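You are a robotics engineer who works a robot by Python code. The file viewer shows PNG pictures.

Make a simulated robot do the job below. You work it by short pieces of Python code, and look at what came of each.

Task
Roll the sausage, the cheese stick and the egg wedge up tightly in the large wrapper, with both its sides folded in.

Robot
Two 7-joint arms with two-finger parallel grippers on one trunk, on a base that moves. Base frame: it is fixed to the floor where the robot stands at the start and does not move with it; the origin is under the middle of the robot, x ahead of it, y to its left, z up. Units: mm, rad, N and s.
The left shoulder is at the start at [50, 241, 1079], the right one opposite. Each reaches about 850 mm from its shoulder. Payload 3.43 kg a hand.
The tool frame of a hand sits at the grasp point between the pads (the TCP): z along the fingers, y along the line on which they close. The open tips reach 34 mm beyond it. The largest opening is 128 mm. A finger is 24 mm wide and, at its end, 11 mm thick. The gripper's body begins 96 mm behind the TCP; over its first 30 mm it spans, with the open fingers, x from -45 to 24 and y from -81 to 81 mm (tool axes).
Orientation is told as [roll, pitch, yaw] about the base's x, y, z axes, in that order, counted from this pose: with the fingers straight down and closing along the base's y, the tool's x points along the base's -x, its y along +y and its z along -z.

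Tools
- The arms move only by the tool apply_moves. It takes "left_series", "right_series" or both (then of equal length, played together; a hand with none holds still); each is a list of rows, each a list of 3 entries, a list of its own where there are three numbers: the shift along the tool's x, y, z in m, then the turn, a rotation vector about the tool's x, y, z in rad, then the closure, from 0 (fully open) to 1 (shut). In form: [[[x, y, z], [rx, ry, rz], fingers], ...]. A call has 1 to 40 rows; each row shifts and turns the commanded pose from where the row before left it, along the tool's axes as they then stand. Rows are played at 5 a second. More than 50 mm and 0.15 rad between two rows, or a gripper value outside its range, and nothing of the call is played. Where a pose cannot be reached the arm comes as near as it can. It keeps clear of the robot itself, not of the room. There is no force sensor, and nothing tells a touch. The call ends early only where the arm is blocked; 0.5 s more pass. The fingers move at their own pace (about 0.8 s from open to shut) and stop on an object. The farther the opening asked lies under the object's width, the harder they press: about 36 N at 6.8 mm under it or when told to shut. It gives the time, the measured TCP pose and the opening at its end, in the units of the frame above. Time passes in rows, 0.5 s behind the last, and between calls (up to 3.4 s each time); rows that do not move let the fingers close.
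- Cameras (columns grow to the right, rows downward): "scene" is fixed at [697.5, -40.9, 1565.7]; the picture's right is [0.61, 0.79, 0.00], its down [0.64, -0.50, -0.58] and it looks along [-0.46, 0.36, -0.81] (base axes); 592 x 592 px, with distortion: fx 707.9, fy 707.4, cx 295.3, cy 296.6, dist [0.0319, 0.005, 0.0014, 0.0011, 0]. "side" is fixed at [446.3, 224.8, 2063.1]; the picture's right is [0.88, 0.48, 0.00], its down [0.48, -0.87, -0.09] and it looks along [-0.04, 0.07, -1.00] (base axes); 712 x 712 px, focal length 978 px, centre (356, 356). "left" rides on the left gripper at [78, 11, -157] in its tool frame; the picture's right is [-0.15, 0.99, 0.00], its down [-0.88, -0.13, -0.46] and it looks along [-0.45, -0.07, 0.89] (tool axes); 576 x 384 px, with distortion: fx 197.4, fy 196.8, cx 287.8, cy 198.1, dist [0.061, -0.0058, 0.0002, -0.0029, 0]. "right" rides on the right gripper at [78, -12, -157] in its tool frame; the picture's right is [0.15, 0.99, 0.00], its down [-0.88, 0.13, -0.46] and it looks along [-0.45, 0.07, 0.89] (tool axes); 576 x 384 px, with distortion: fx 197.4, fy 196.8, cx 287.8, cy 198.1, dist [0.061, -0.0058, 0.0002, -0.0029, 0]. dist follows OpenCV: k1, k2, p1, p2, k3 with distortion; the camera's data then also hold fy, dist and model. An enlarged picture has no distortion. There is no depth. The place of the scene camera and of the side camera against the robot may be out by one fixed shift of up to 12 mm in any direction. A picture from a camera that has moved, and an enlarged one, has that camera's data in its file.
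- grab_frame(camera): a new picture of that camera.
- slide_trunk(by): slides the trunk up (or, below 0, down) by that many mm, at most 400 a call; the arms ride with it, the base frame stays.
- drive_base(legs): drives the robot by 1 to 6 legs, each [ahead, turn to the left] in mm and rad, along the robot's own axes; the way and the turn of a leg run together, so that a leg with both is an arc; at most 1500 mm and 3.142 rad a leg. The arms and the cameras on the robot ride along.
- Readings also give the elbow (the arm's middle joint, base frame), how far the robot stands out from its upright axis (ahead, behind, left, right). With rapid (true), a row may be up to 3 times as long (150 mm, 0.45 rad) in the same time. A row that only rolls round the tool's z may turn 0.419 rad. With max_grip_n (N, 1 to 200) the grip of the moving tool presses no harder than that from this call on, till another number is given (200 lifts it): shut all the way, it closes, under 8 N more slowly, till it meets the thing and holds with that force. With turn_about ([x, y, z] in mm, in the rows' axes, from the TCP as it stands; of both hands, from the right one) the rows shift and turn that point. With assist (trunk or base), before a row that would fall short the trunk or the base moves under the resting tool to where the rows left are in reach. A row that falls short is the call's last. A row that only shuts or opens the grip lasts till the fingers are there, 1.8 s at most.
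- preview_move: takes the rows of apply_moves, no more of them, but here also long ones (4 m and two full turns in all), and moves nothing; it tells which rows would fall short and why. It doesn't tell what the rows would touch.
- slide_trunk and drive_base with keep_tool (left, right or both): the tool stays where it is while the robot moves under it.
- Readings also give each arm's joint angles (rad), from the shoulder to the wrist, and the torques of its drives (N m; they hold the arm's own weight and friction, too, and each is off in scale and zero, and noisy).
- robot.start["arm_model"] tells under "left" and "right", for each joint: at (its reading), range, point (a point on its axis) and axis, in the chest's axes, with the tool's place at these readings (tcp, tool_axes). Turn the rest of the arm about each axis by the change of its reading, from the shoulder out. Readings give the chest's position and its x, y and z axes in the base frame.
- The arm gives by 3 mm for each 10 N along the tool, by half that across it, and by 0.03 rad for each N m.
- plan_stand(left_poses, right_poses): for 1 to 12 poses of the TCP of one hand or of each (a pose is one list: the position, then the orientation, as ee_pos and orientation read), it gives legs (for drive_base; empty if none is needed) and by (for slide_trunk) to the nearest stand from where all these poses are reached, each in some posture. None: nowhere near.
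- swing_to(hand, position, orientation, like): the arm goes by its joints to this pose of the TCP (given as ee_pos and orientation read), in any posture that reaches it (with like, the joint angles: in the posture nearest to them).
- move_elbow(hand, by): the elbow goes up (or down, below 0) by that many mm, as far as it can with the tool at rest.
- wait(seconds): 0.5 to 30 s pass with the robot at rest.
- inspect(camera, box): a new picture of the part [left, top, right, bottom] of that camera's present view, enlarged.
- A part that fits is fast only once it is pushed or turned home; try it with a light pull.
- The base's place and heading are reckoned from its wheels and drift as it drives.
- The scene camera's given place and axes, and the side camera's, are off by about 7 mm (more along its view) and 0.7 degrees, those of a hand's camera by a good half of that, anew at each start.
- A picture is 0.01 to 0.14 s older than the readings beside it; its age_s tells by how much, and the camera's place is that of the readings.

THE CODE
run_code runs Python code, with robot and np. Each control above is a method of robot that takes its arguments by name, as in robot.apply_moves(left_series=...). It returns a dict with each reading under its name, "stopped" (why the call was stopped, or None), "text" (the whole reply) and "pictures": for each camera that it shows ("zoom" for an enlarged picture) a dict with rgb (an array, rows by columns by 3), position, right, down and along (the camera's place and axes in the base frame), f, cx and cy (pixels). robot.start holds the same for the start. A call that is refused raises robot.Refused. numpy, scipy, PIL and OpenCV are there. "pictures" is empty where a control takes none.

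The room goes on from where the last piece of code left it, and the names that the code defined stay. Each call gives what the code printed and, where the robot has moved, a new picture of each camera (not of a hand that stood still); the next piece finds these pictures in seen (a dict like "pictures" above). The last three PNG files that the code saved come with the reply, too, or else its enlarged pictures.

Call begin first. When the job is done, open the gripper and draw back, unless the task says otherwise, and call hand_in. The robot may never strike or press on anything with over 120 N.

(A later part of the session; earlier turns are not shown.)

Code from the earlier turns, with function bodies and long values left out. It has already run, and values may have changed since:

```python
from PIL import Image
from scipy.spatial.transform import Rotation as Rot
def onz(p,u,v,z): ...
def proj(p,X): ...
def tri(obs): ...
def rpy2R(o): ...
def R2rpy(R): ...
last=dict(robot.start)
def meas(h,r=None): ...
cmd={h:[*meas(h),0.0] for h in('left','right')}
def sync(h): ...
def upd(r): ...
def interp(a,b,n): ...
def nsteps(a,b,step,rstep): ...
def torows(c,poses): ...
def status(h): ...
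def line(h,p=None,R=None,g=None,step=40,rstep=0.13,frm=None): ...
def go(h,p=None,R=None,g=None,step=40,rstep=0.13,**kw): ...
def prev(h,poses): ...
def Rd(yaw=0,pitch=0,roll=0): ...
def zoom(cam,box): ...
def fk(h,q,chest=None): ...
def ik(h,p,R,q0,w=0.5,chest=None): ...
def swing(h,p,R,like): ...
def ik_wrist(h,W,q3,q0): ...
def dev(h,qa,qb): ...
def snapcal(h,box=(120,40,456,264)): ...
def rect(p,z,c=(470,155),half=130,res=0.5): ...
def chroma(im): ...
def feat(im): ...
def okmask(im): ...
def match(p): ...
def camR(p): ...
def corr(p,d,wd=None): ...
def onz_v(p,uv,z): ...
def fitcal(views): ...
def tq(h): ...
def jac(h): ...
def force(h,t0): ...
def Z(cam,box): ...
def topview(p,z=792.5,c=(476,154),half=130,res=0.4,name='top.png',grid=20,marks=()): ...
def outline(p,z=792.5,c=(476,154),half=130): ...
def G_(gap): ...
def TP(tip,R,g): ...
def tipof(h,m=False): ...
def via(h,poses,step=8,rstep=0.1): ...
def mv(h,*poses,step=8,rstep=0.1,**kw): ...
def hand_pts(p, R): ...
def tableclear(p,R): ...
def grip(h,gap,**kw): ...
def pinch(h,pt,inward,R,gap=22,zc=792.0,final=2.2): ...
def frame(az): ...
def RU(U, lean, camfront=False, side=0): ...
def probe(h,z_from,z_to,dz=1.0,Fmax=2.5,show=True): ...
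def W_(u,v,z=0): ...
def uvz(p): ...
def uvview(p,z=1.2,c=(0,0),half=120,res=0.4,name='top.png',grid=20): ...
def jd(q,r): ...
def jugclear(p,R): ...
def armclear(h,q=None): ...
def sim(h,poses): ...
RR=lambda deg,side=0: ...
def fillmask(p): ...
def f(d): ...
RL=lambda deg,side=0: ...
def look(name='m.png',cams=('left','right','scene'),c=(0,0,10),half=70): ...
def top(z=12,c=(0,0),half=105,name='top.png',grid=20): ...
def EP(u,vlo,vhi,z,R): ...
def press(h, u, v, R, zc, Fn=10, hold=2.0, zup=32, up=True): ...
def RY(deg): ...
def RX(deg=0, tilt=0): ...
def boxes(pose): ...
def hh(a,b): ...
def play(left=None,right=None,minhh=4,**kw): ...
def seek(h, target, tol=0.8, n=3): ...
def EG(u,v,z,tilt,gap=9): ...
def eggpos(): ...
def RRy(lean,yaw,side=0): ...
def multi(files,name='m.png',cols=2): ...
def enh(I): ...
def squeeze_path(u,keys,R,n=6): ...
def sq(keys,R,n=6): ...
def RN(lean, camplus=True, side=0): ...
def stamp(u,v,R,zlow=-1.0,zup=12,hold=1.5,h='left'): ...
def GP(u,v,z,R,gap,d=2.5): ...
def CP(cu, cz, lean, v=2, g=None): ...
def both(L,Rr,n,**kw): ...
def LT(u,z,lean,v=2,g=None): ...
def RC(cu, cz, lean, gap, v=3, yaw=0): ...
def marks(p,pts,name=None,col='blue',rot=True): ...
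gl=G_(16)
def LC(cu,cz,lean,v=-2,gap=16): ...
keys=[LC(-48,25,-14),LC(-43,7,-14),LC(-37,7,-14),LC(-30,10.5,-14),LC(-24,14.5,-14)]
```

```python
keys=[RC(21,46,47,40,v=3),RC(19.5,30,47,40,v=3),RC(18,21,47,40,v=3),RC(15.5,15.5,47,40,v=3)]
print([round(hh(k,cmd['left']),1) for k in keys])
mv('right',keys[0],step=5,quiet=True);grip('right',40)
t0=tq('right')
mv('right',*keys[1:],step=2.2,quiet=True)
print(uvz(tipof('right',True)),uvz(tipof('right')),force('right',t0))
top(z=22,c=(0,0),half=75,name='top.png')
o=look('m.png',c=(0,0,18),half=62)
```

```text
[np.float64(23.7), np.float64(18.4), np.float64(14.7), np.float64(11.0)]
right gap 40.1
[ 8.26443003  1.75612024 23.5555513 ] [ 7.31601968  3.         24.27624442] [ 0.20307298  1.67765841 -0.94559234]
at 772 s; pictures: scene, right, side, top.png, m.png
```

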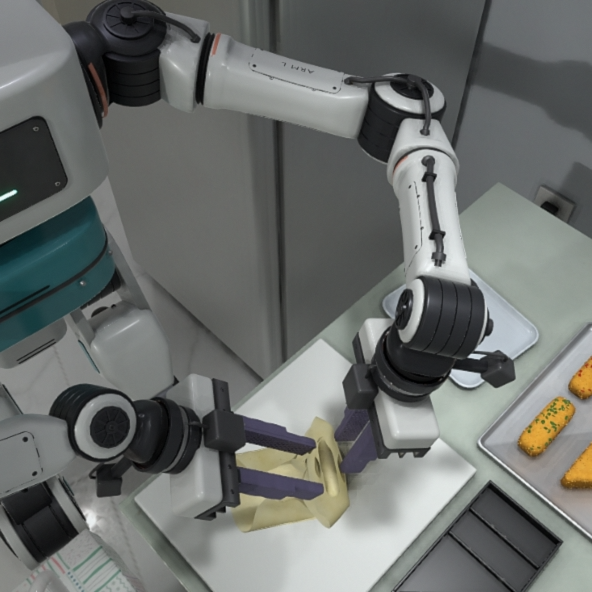

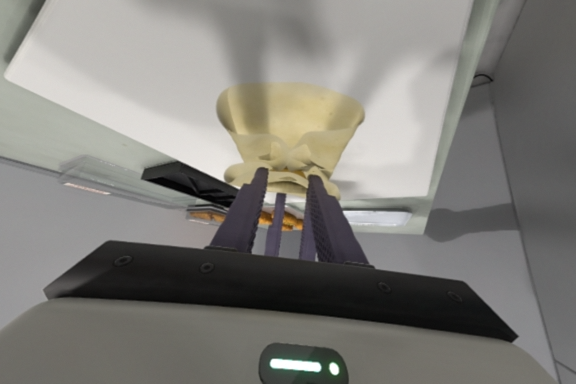

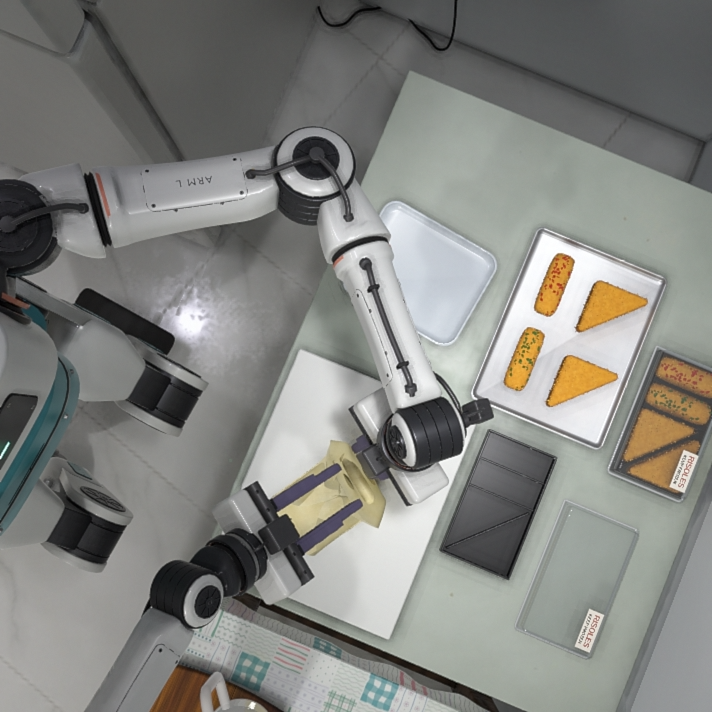

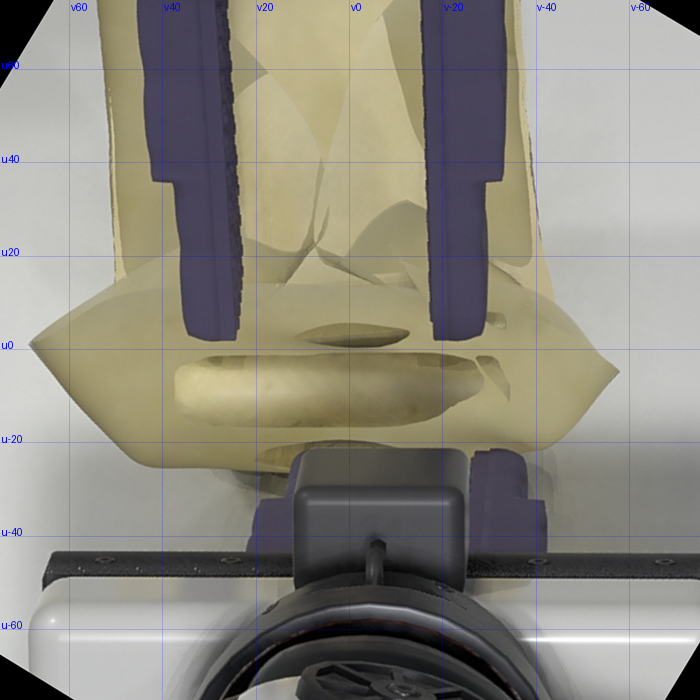

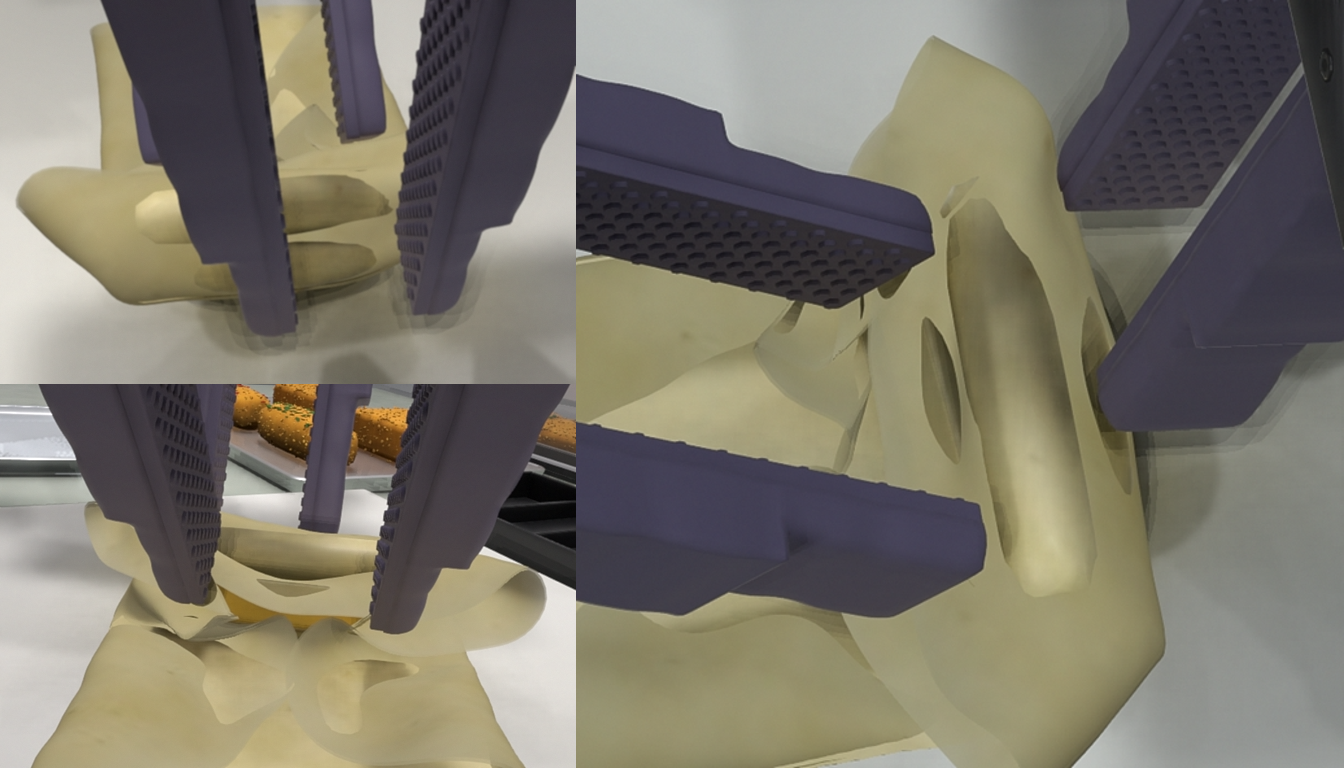

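```python
mv('right',RC(13.5,13.8,47,40,v=3),step=1.5,quiet=True)
print(uvz(tipof('right',True)),uvz(tipof('right')),force('right',t0))
mv('left',LC(-36,24,-14,v=-13,gap=26),TP(W_(-60,5,40),RL(-35),0),step=5,quiet=True);grip('left',128)
mv('left',TP(W_(-30,5,30),RL(-50),0),step=6,quiet=True)
print(uvz(tipof('left',True)))
top(z=24,c=(0,0),half=80,name='top.png')
o=look('m.png',c=(-3,3,18),half=70)
```

```text
[ 6.07878938  2.34176088 20.6555513 ] [ 5.31601968  3.         22.57624442] [ 0.55896109  1.78219248 -1.22489774]
left gap 127.6
[-32.28128041   5.14209102  27.30193933]
at 778 s; pictures: scene, left, side, top.png, m.png
```

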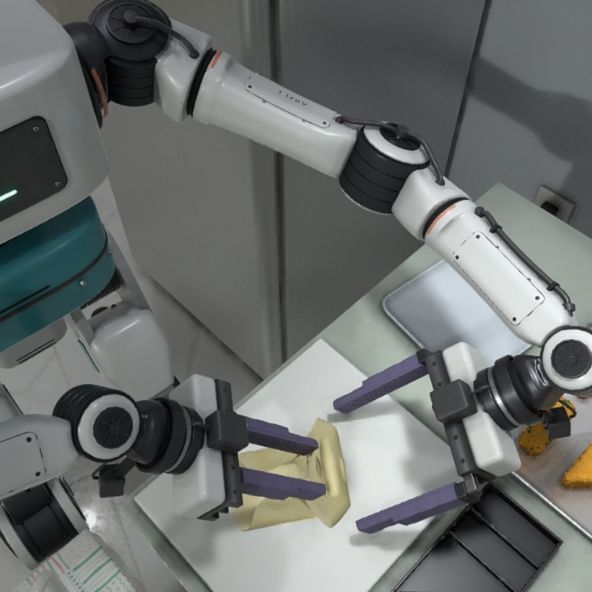

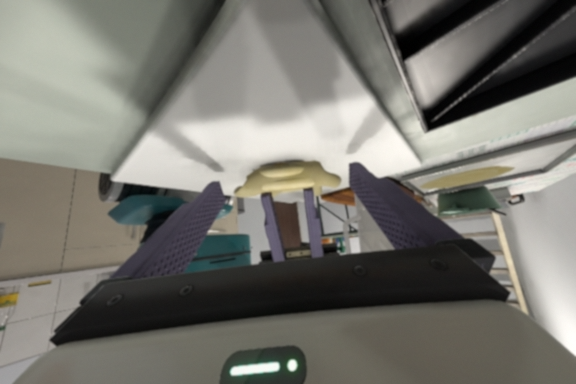

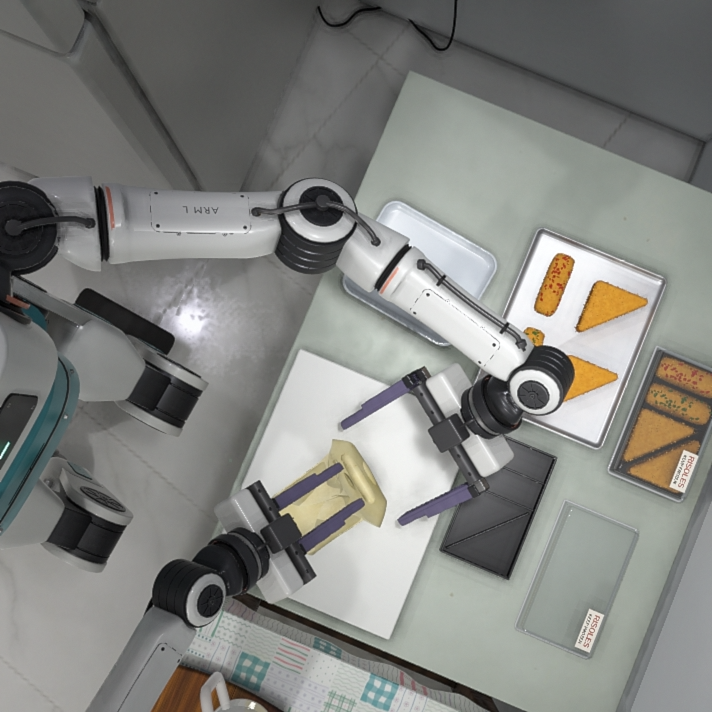

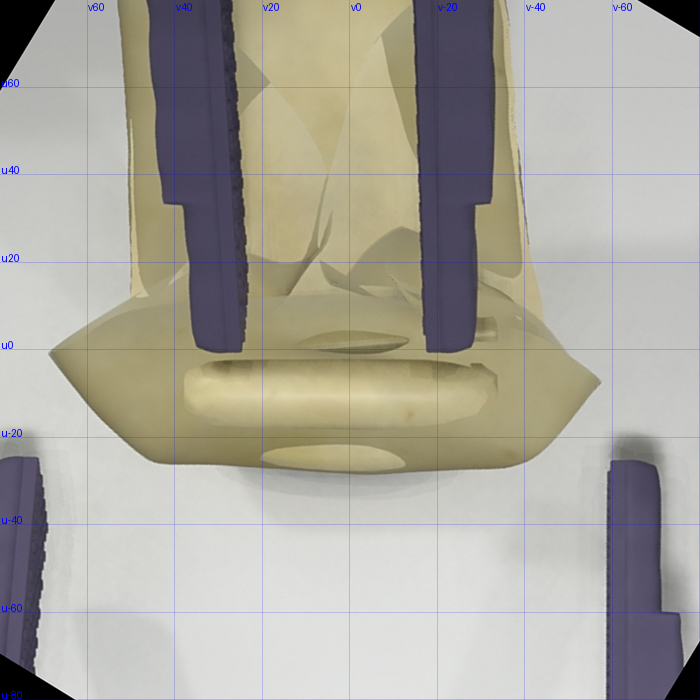

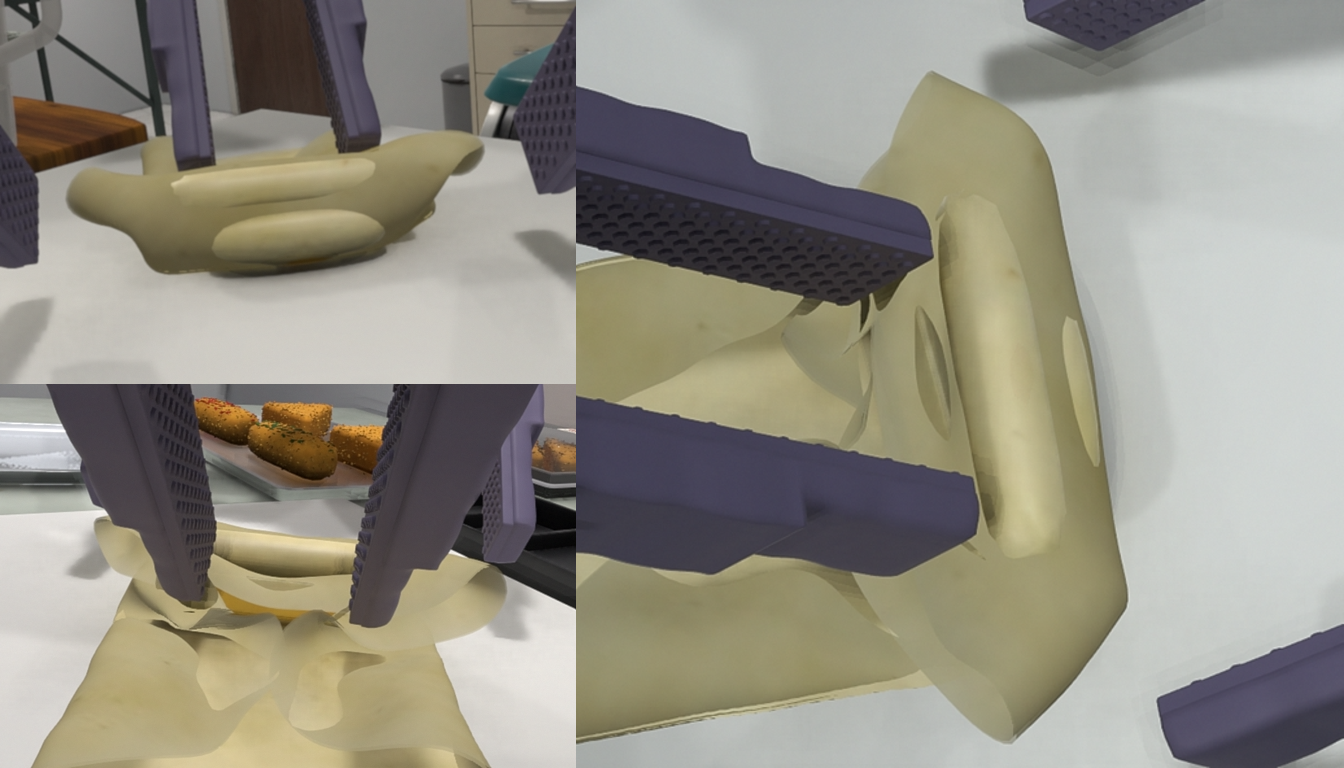

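```python
Rl=RL(-50)
def LE(u,vlo,vhi,z,R=None): return EP(u+1.8,vlo,vhi,z+1.8,Rl if R is None else R)
mv('left',LE(-1,-58.8,69.2,22),step=4,quiet=True,minhh=1)
print(uvz(tipof('left',True)))
def lin(a,b,n,f): return [f(*(np.array(a,float)+(np.array(b)-np.array(a))*(i+1)/n)) for i in range(n)]
play(left=lin((-1,-58.8,69.2,22),(-1,-47,53,14),8,LE),quiet=True,minhh=1)
print(uvz(tipof('left',True)),last['left_finger_gap'])
top(z=20,c=(0,0),half=80,name='top.png')
o=look('m.png',c=(-3,3,18),half=66)
```

```text
[-1.07897443  4.84827881 23.34996508]
[-1.84148072  3.34289076 16.04996508] 99.8
at 782 s; pictures: scene, left, side, top.png, m.png
```

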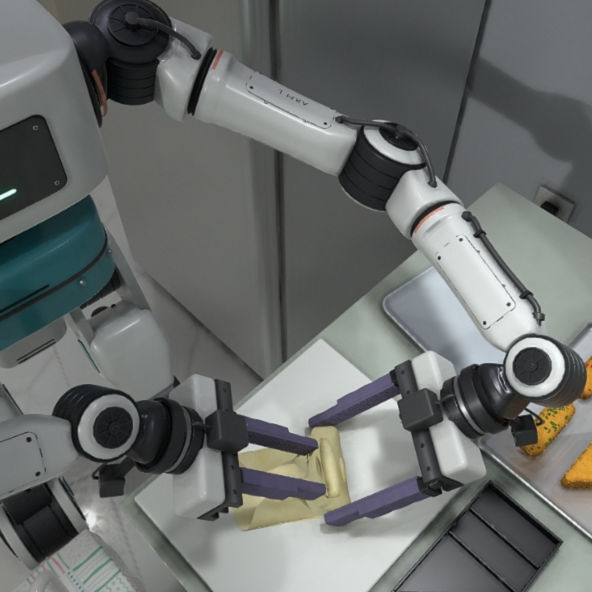

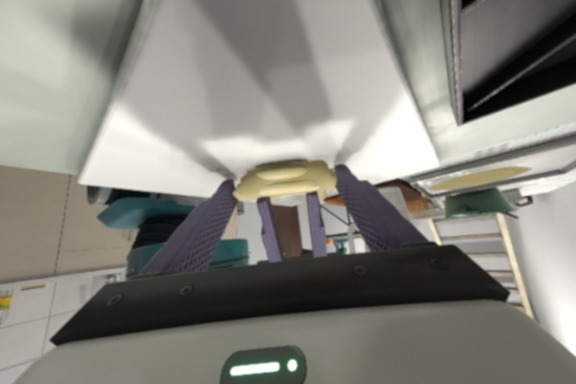

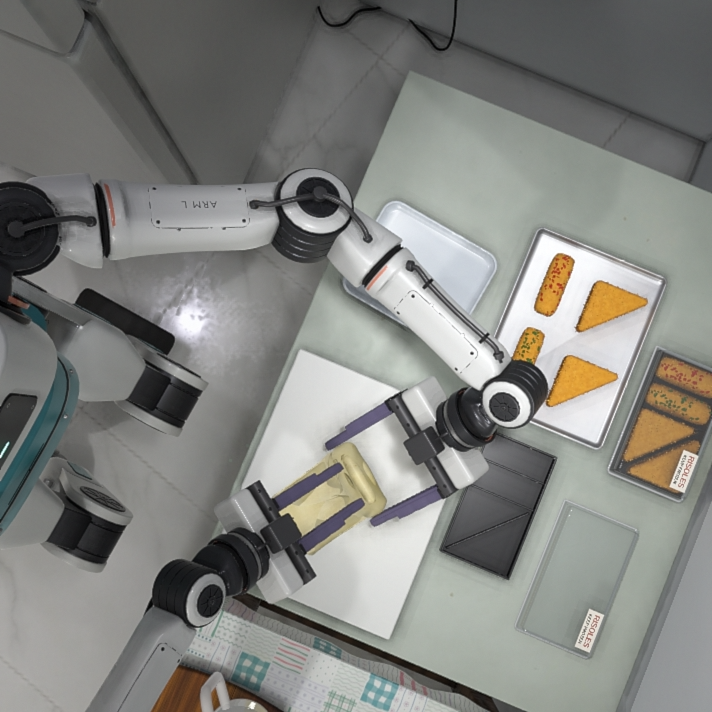

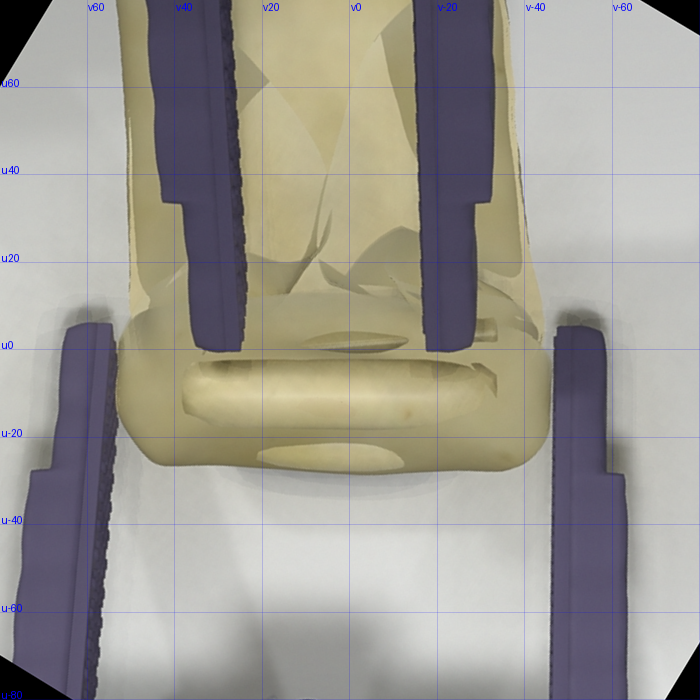

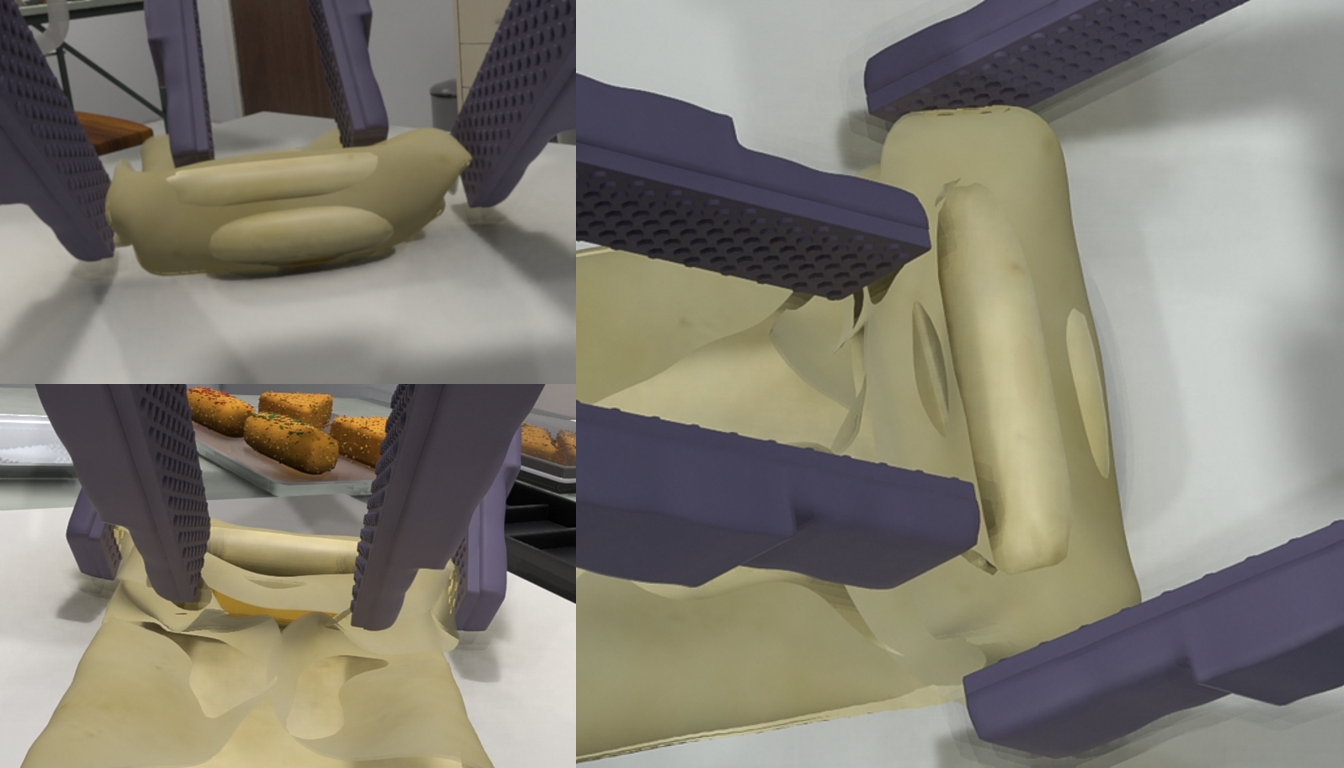

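```python
play(left=lin((-1,-47,53,14),(-0.5,-40,44.5,11.5),5,LE),quiet=True,minhh=0.5)
print(uvz(tipof('left',True)),last['left_finger_gap'])
play(left=[LE(-0.5,-33.5,38,11.8)]*8,max_grip_n=8,quiet=True,minhh=-1)
print(uvz(tipof('left',True)),last['left_finger_gap'])
top(z=20,c=(0,0),half=80,name='top.png')
o=look('m.png',c=(-3,3,18),half=62)
```

```text
[-0.64866039  2.87686536 11.94996508] 83.6
[-0.59866039  2.79026282 12.04996508] 76.8
at 786 s; pictures: scene, left, side, top.png, m.png
```

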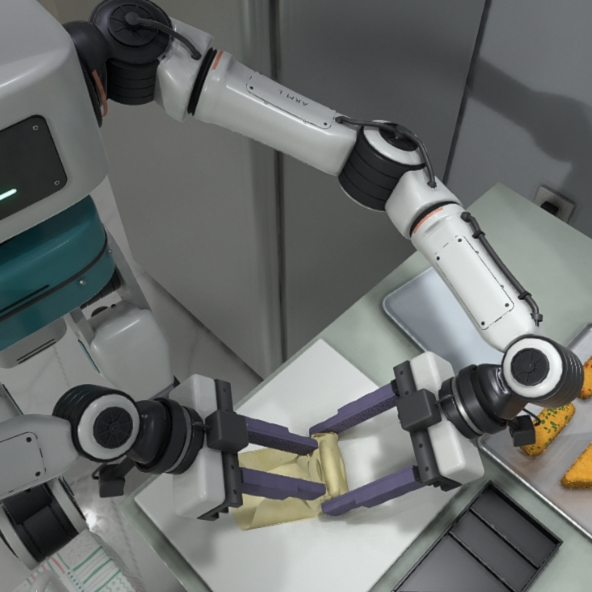

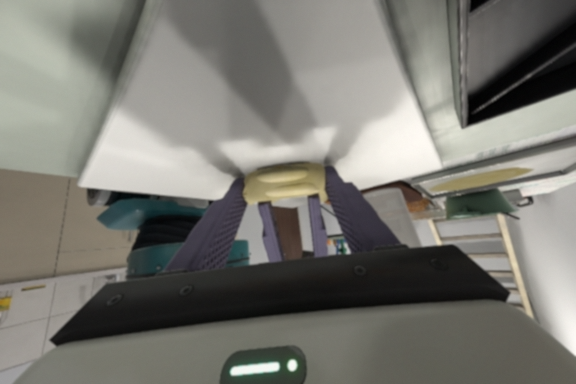

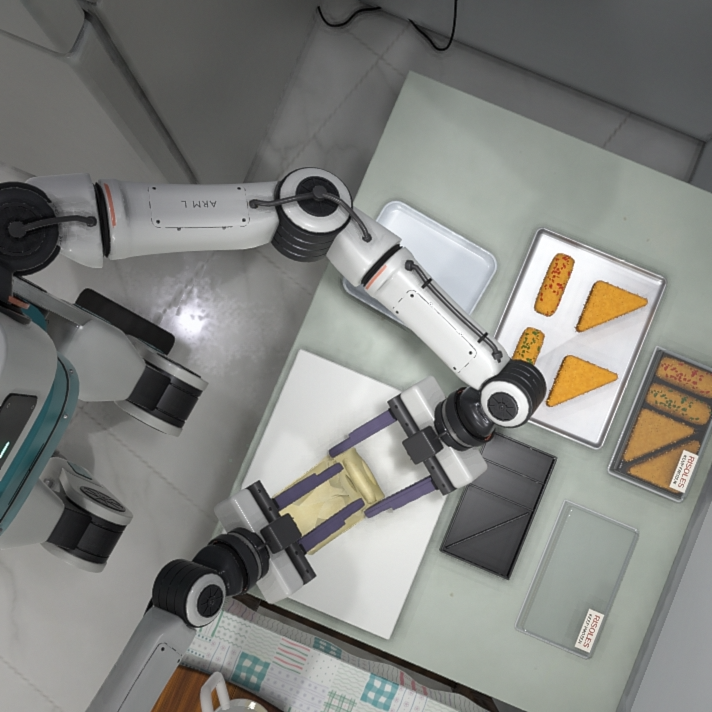

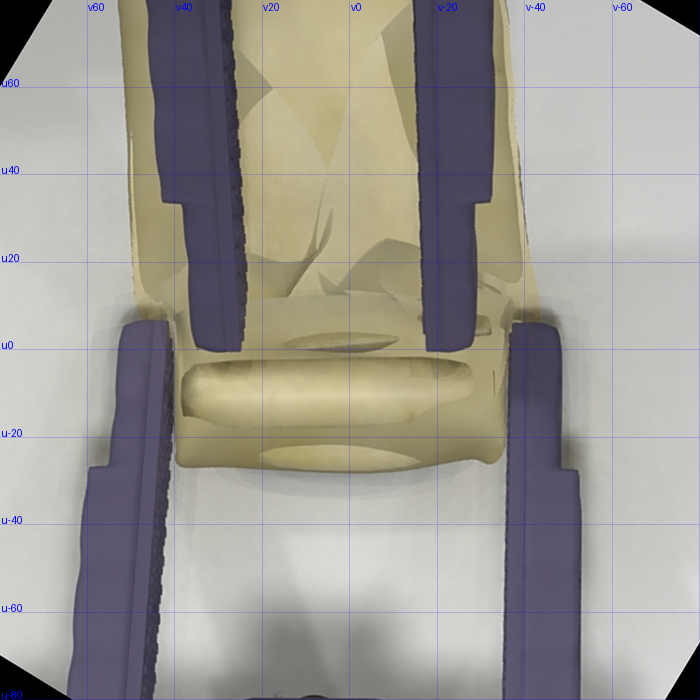

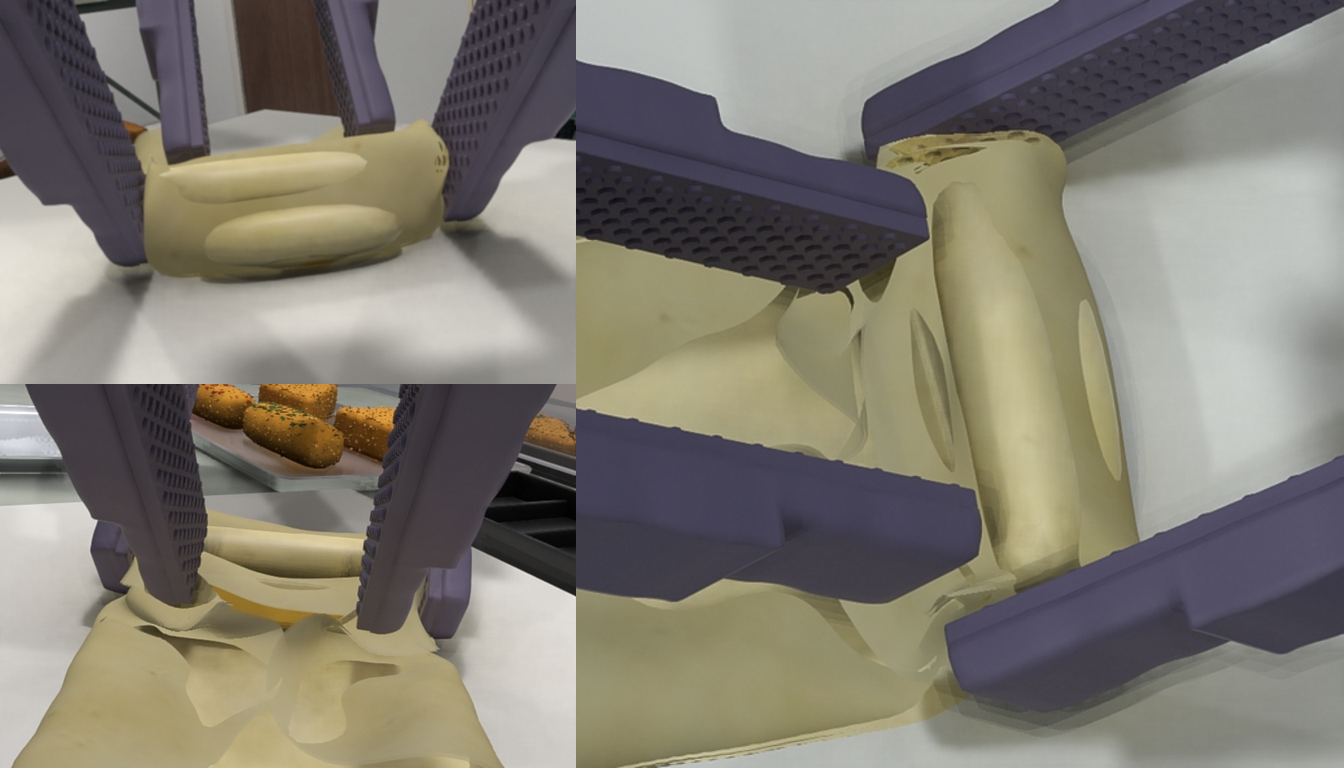

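```python
def SP(su,sz,l,a,b,v,gap,yaw=0,off=(1.8,1.6)):
    # left pose: a point (su,sz) of the bundle stays at a before the tip and b to the side of it
    r=np.radians(l);ax=np.array([-np.sin(r),-np.cos(r)]);la=np.array([np.cos(r),-np.sin(r)])
    t=np.array([su,sz])+a*ax+b*la+np.array(off)
    R=Rot.from_rotvec([0,0,np.radians(yaw)]).as_matrix()@RL(l)
    return TP(W_(t[0],v,t[1]),R,G_(gap))
K1=[(-50,-10,21.5),(-30,-4,25),(-10,3,27),(10,10,27),(30,17,25),(52,23,22)]
keys1=[SP(su,sz,l,13.3,-1.2,2.25,71.5) for l,su,sz in K1]
print(uvz(tipof('left')),uvz(keys1[0][0]+34*keys1[0][1][:,2]))
ps=via('left',keys1,step=3,rstep=0.07);print(len(ps),sim('left',ps))
print([ (round(jugclear(k[0],k[1])),round(tableclear(k[0],k[1]))) for k in keys1])
print({k:v for k,v in robot.start.items() if k.startswith('right') and k not in('right_joint torques',)})
for tip,Rr in(((150,-120,120),RRy(35,-15)),((200,-100,190),RRy(25,-10)),((260,-40,230),RRy(15,0)),((300,0,260),RRy(5,0))):
    P_=TP(W_(*tip),Rr,1);print(tip,W_(*tip).round(),[round(hh(P_,k)) for k in keys1[3:]],sim('right',via('right',[TP(W_(100,0,120),RRy(40,0),1),P_],step=20)),round(jugclear(P_[0],P_[1])))
```

```text
[ 1.3   2.25 13.6 ] [ 1.21704596  2.25       13.63167146]
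27 (48, array([ 1.64,  0.1 , -1.98,  1.73,  1.17, -1.98, -0.47]), 0.0, array([ 360.,  252., 1092.]))
[(260, 46), (254, 110), (199, 134), (146, 131), (101, 95), (41, 34)]
{'right_ee_pos': [302.3, 37.2, 1027.6], 'right_orientation': [-0.001, -0.002, 0.0], 'right_finger_gap': 128.1, 'right_joint angles': [1.749, 0.033, -1.126, 1.765, -1.29, 1.969, -1.312], 'right_elbow': [352.6, -231.9, 1140.7]}
(150, -120, 120) [298. 103. 911.] [66, 4, 8] (54, array([ 2.16,  0.11, -1.7 ,  2.33, -1.84,  1.07, -1.52]), 0.0, array([ 309., -256., 1249.])) 168
(200, -100, 190) [290.  50. 981.] [65, 36, 33] (54, array([ 2.35,  0.35, -1.62,  2.24, -1.23,  1.07, -2.09]), 0.0, array([ 263., -328., 1288.])) 187
(260, -40, 230) [ 312.  -32. 1021.] [99, 37, 0] (54, array([ 2.33,  0.57, -1.6 ,  2.1 , -0.95,  1.35, -2.65]), 0.0, array([ 248., -392., 1266.])) 146
(300, 0, 260) [ 327.  -87. 1051.] [120, 68, 33] (54, array([ 2.36,  0.58, -1.62,  1.92, -0.85,  1.61, -2.82]), 0.0, array([ 242., -395., 1269.])) 139
at 786 s; pictures: none, as the robot has not moved
```

```python
mv('right',RC(24,22,47,40,v=3),RC(55,45,45,40,v=3),step=3,quiet=True,minhh=-1)
o=look('m.png',c=(-3,3,18),half=55)
PARK=[TP(W_(100,0,130),RRy(35,0),G_(40)),TP([370,-40,1040],RRy(15,-20),G_(40)),TP([320,-290,1060],RRy(0,-50),G_(40))]
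ps=via('right',PARK,step=25);print(sim('right',ps),min(jugclear(p[0],p[1]) for p in ps),[round(hh(ps[-1],k)) for k in keys1])
print(prev('right',ps)[:300])
```

```text
(90, array([ 2.51,  1.08, -1.8 ,  1.97, -0.92,  1.95, -2.35]), 0.0, array([ 150., -506., 1208.])) 52.98604337982297 [485, 430, 368, 281, 206, 168]
every row is in reach
at 790 s; pictures: scene, right, side, m.png
```

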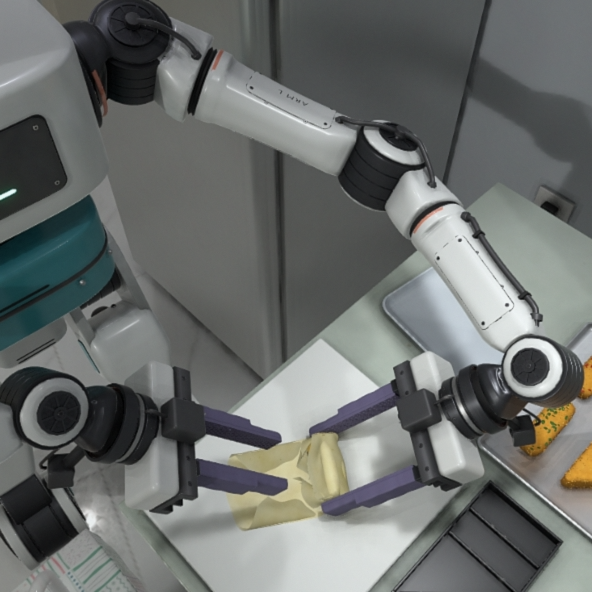

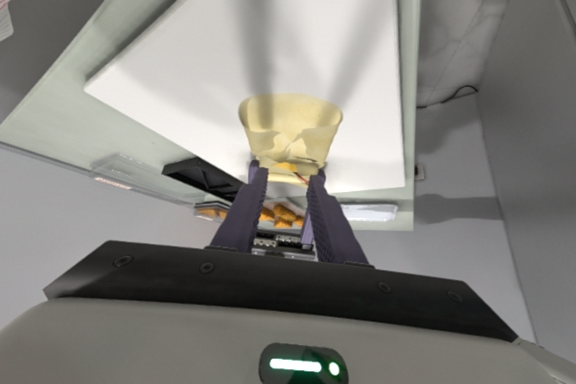

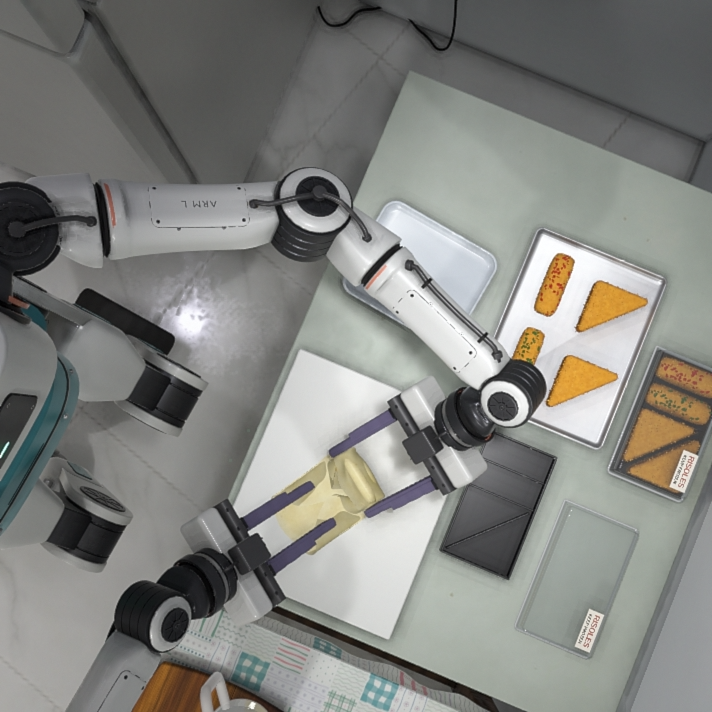

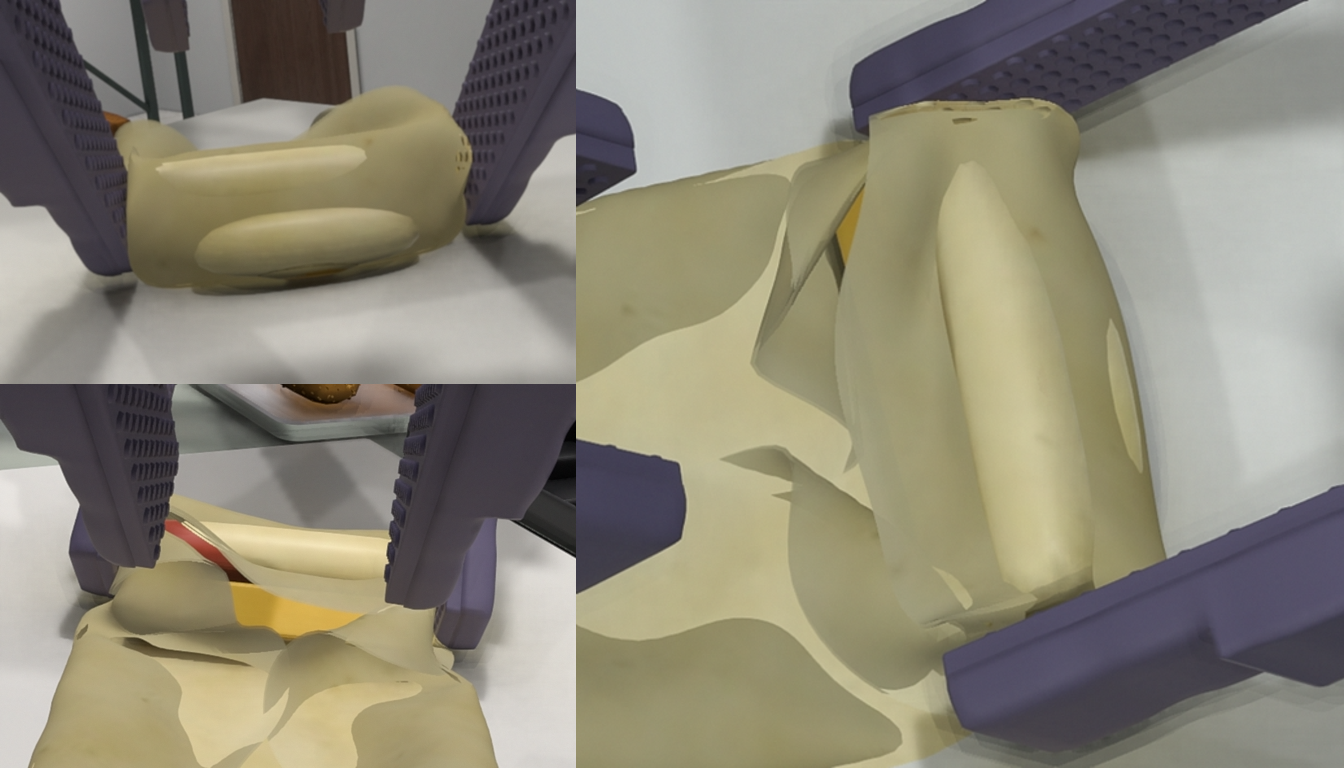

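```python
mv('right',RC(70,35,50,60,v=3),step=6,quiet=True)
print([round(hh(k,cmd['right'])) for k in keys1])
ps=via('left',keys1[1:3],step=2,rstep=0.05)
play(left=ps,quiet=True)
print(uvz(tipof('left',True)),last['left_finger_gap'])
o=look('m.png',c=(8,3,18),half=55)
```

```text
[55, 52, 31, 0, 0, 0]
[ 3.28836574  2.95643247 15.09013468] 76.9
at 795 s; pictures: scene, right, left, side, m.png
```

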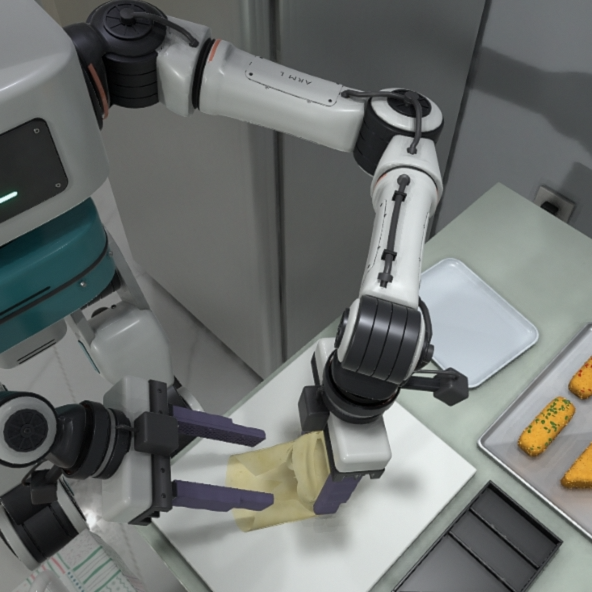

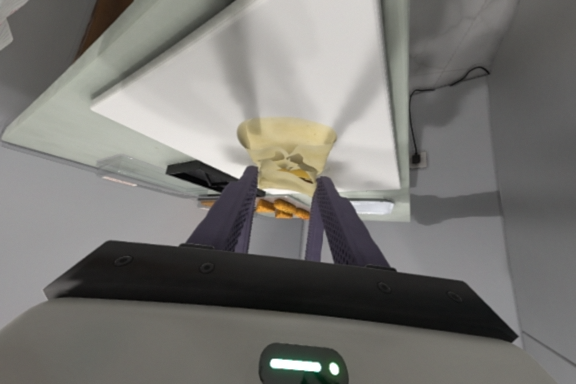

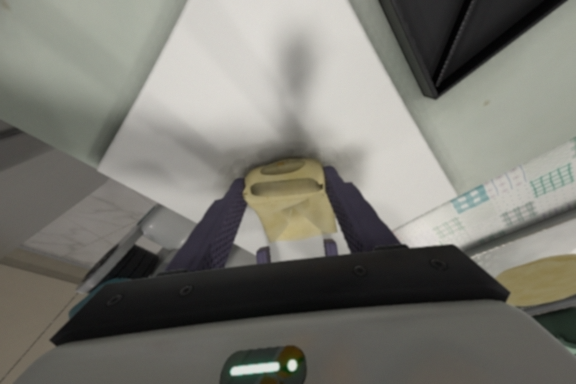

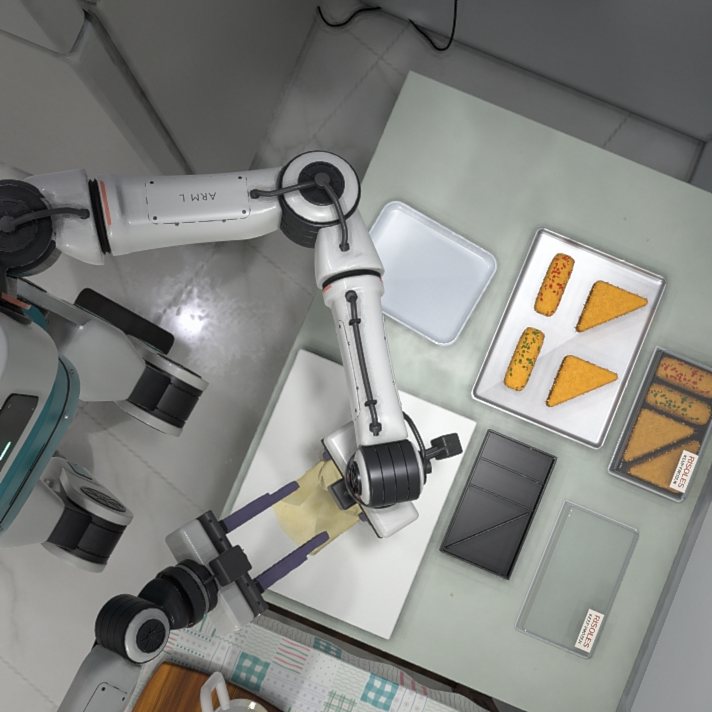

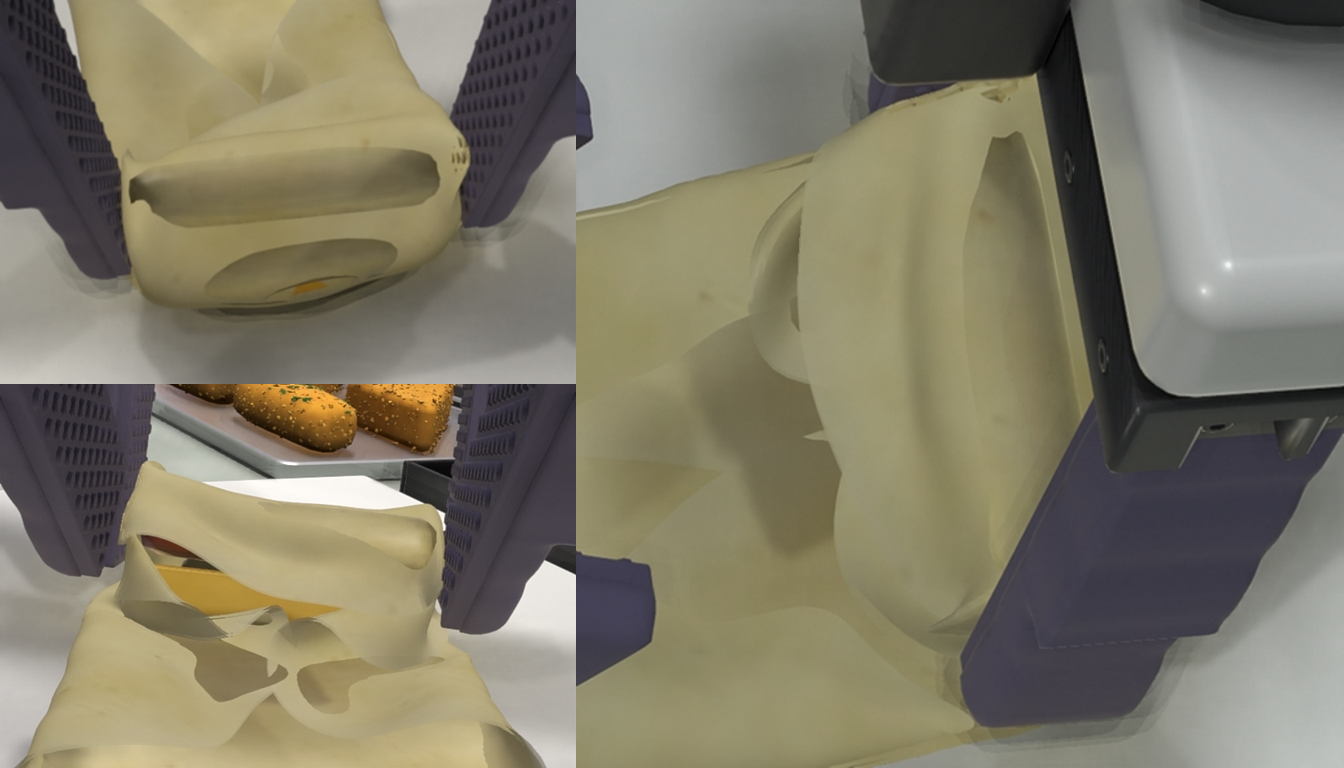

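```python
ps=via('right',PARK,step=25);print(sim('right',ps),min(jugclear(p[0],p[1]) for p in ps))
play(right=ps,quiet=True)
ps=via('left',keys1[3:5],step=2,rstep=0.05)
play(left=ps,quiet=True)
print(uvz(tipof('left',True)),last['left_finger_gap'])
top(z=20,c=(15,0),half=70,name='top.png')
o=look('m.png',cams=('left','scene'),c=(14,3,18),half=55)
```

```text
(77, array([ 2.46,  1.08, -1.74,  1.96, -0.92,  1.98, -2.34]), 0.0, array([ 155., -506., 1201.])) 31.03617166528717
[ 8.25500223  0.86120612 14.51314198] 76.9
at 805 s; pictures: scene, right, left, side, top.png, m.png
```

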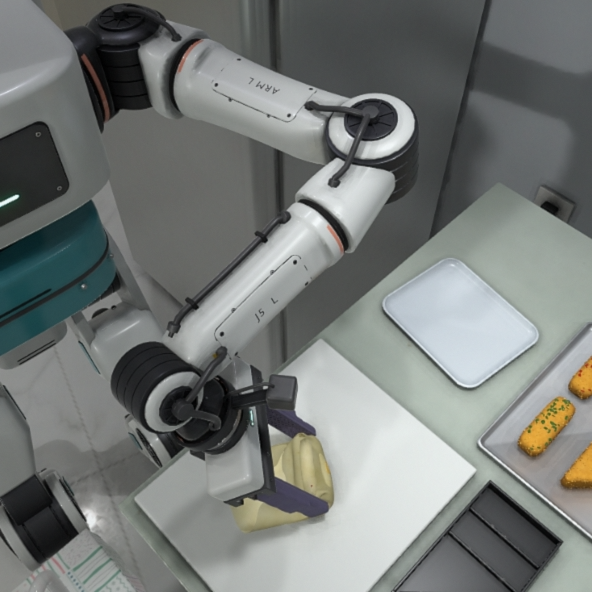

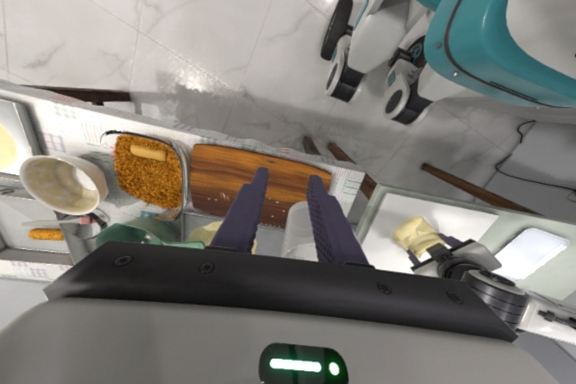

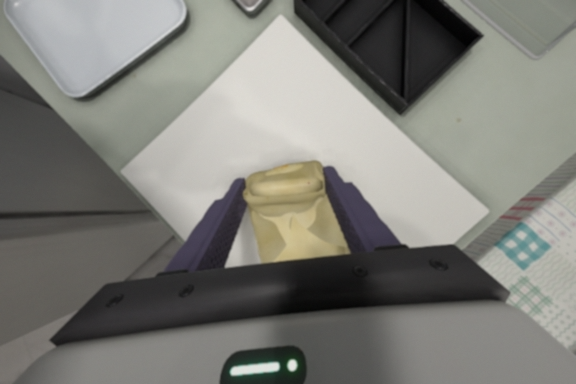

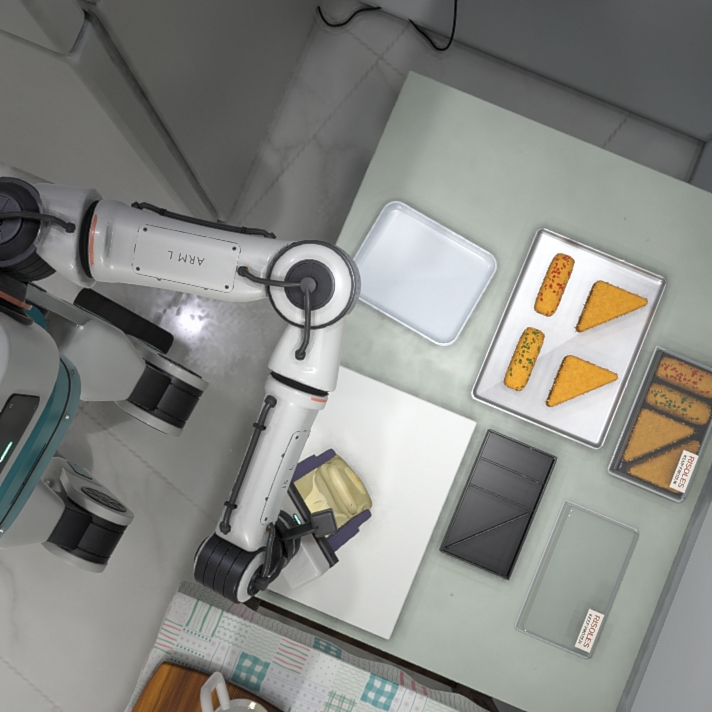

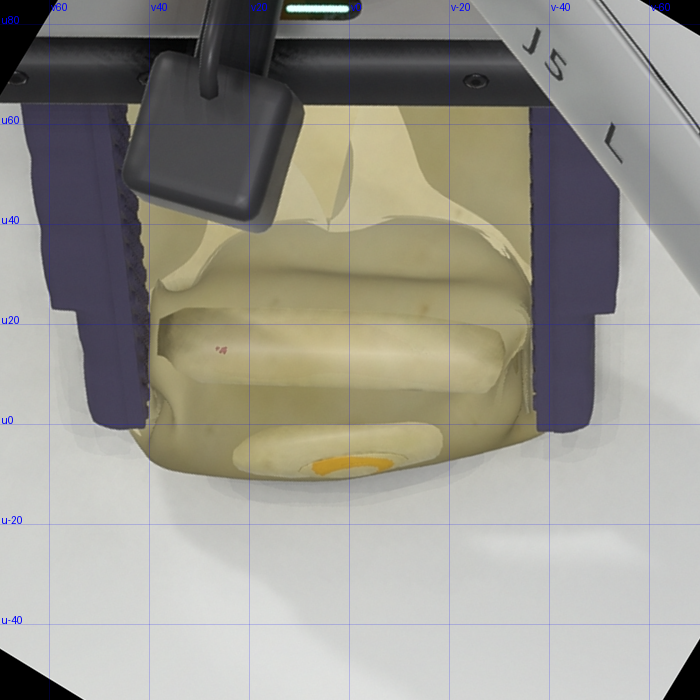

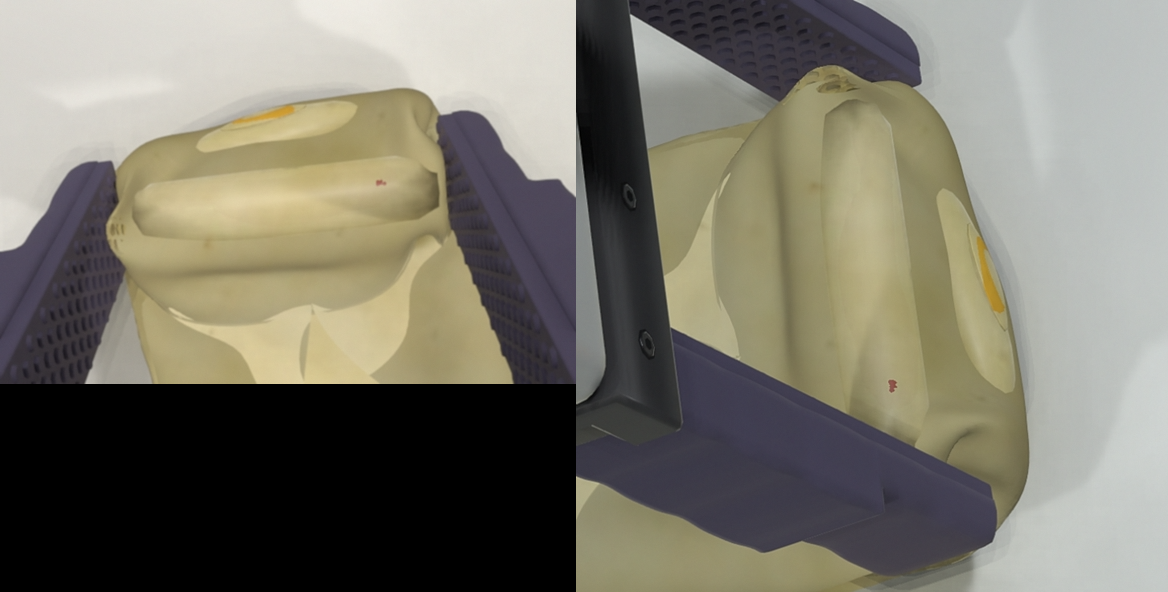

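```python
z=Z('right',[385,210,457,258]);Image.fromarray(z['rgb']).resize((1152,768),Image.LANCZOS).rotate(180).save('a.png')
print(uvz(z['position']))
z=Z('left',[235,150,340,220]);Image.fromarray(z['rgb']).resize((1152,768),Image.LANCZOS).save('b.png')
print(uvz(z['position']))
```

```text
[540.07555676  43.00854067 451.74576159]
[ 37.07174882  13.39149167 214.34666725]
at 805 s; pictures: a.png, b.png
```

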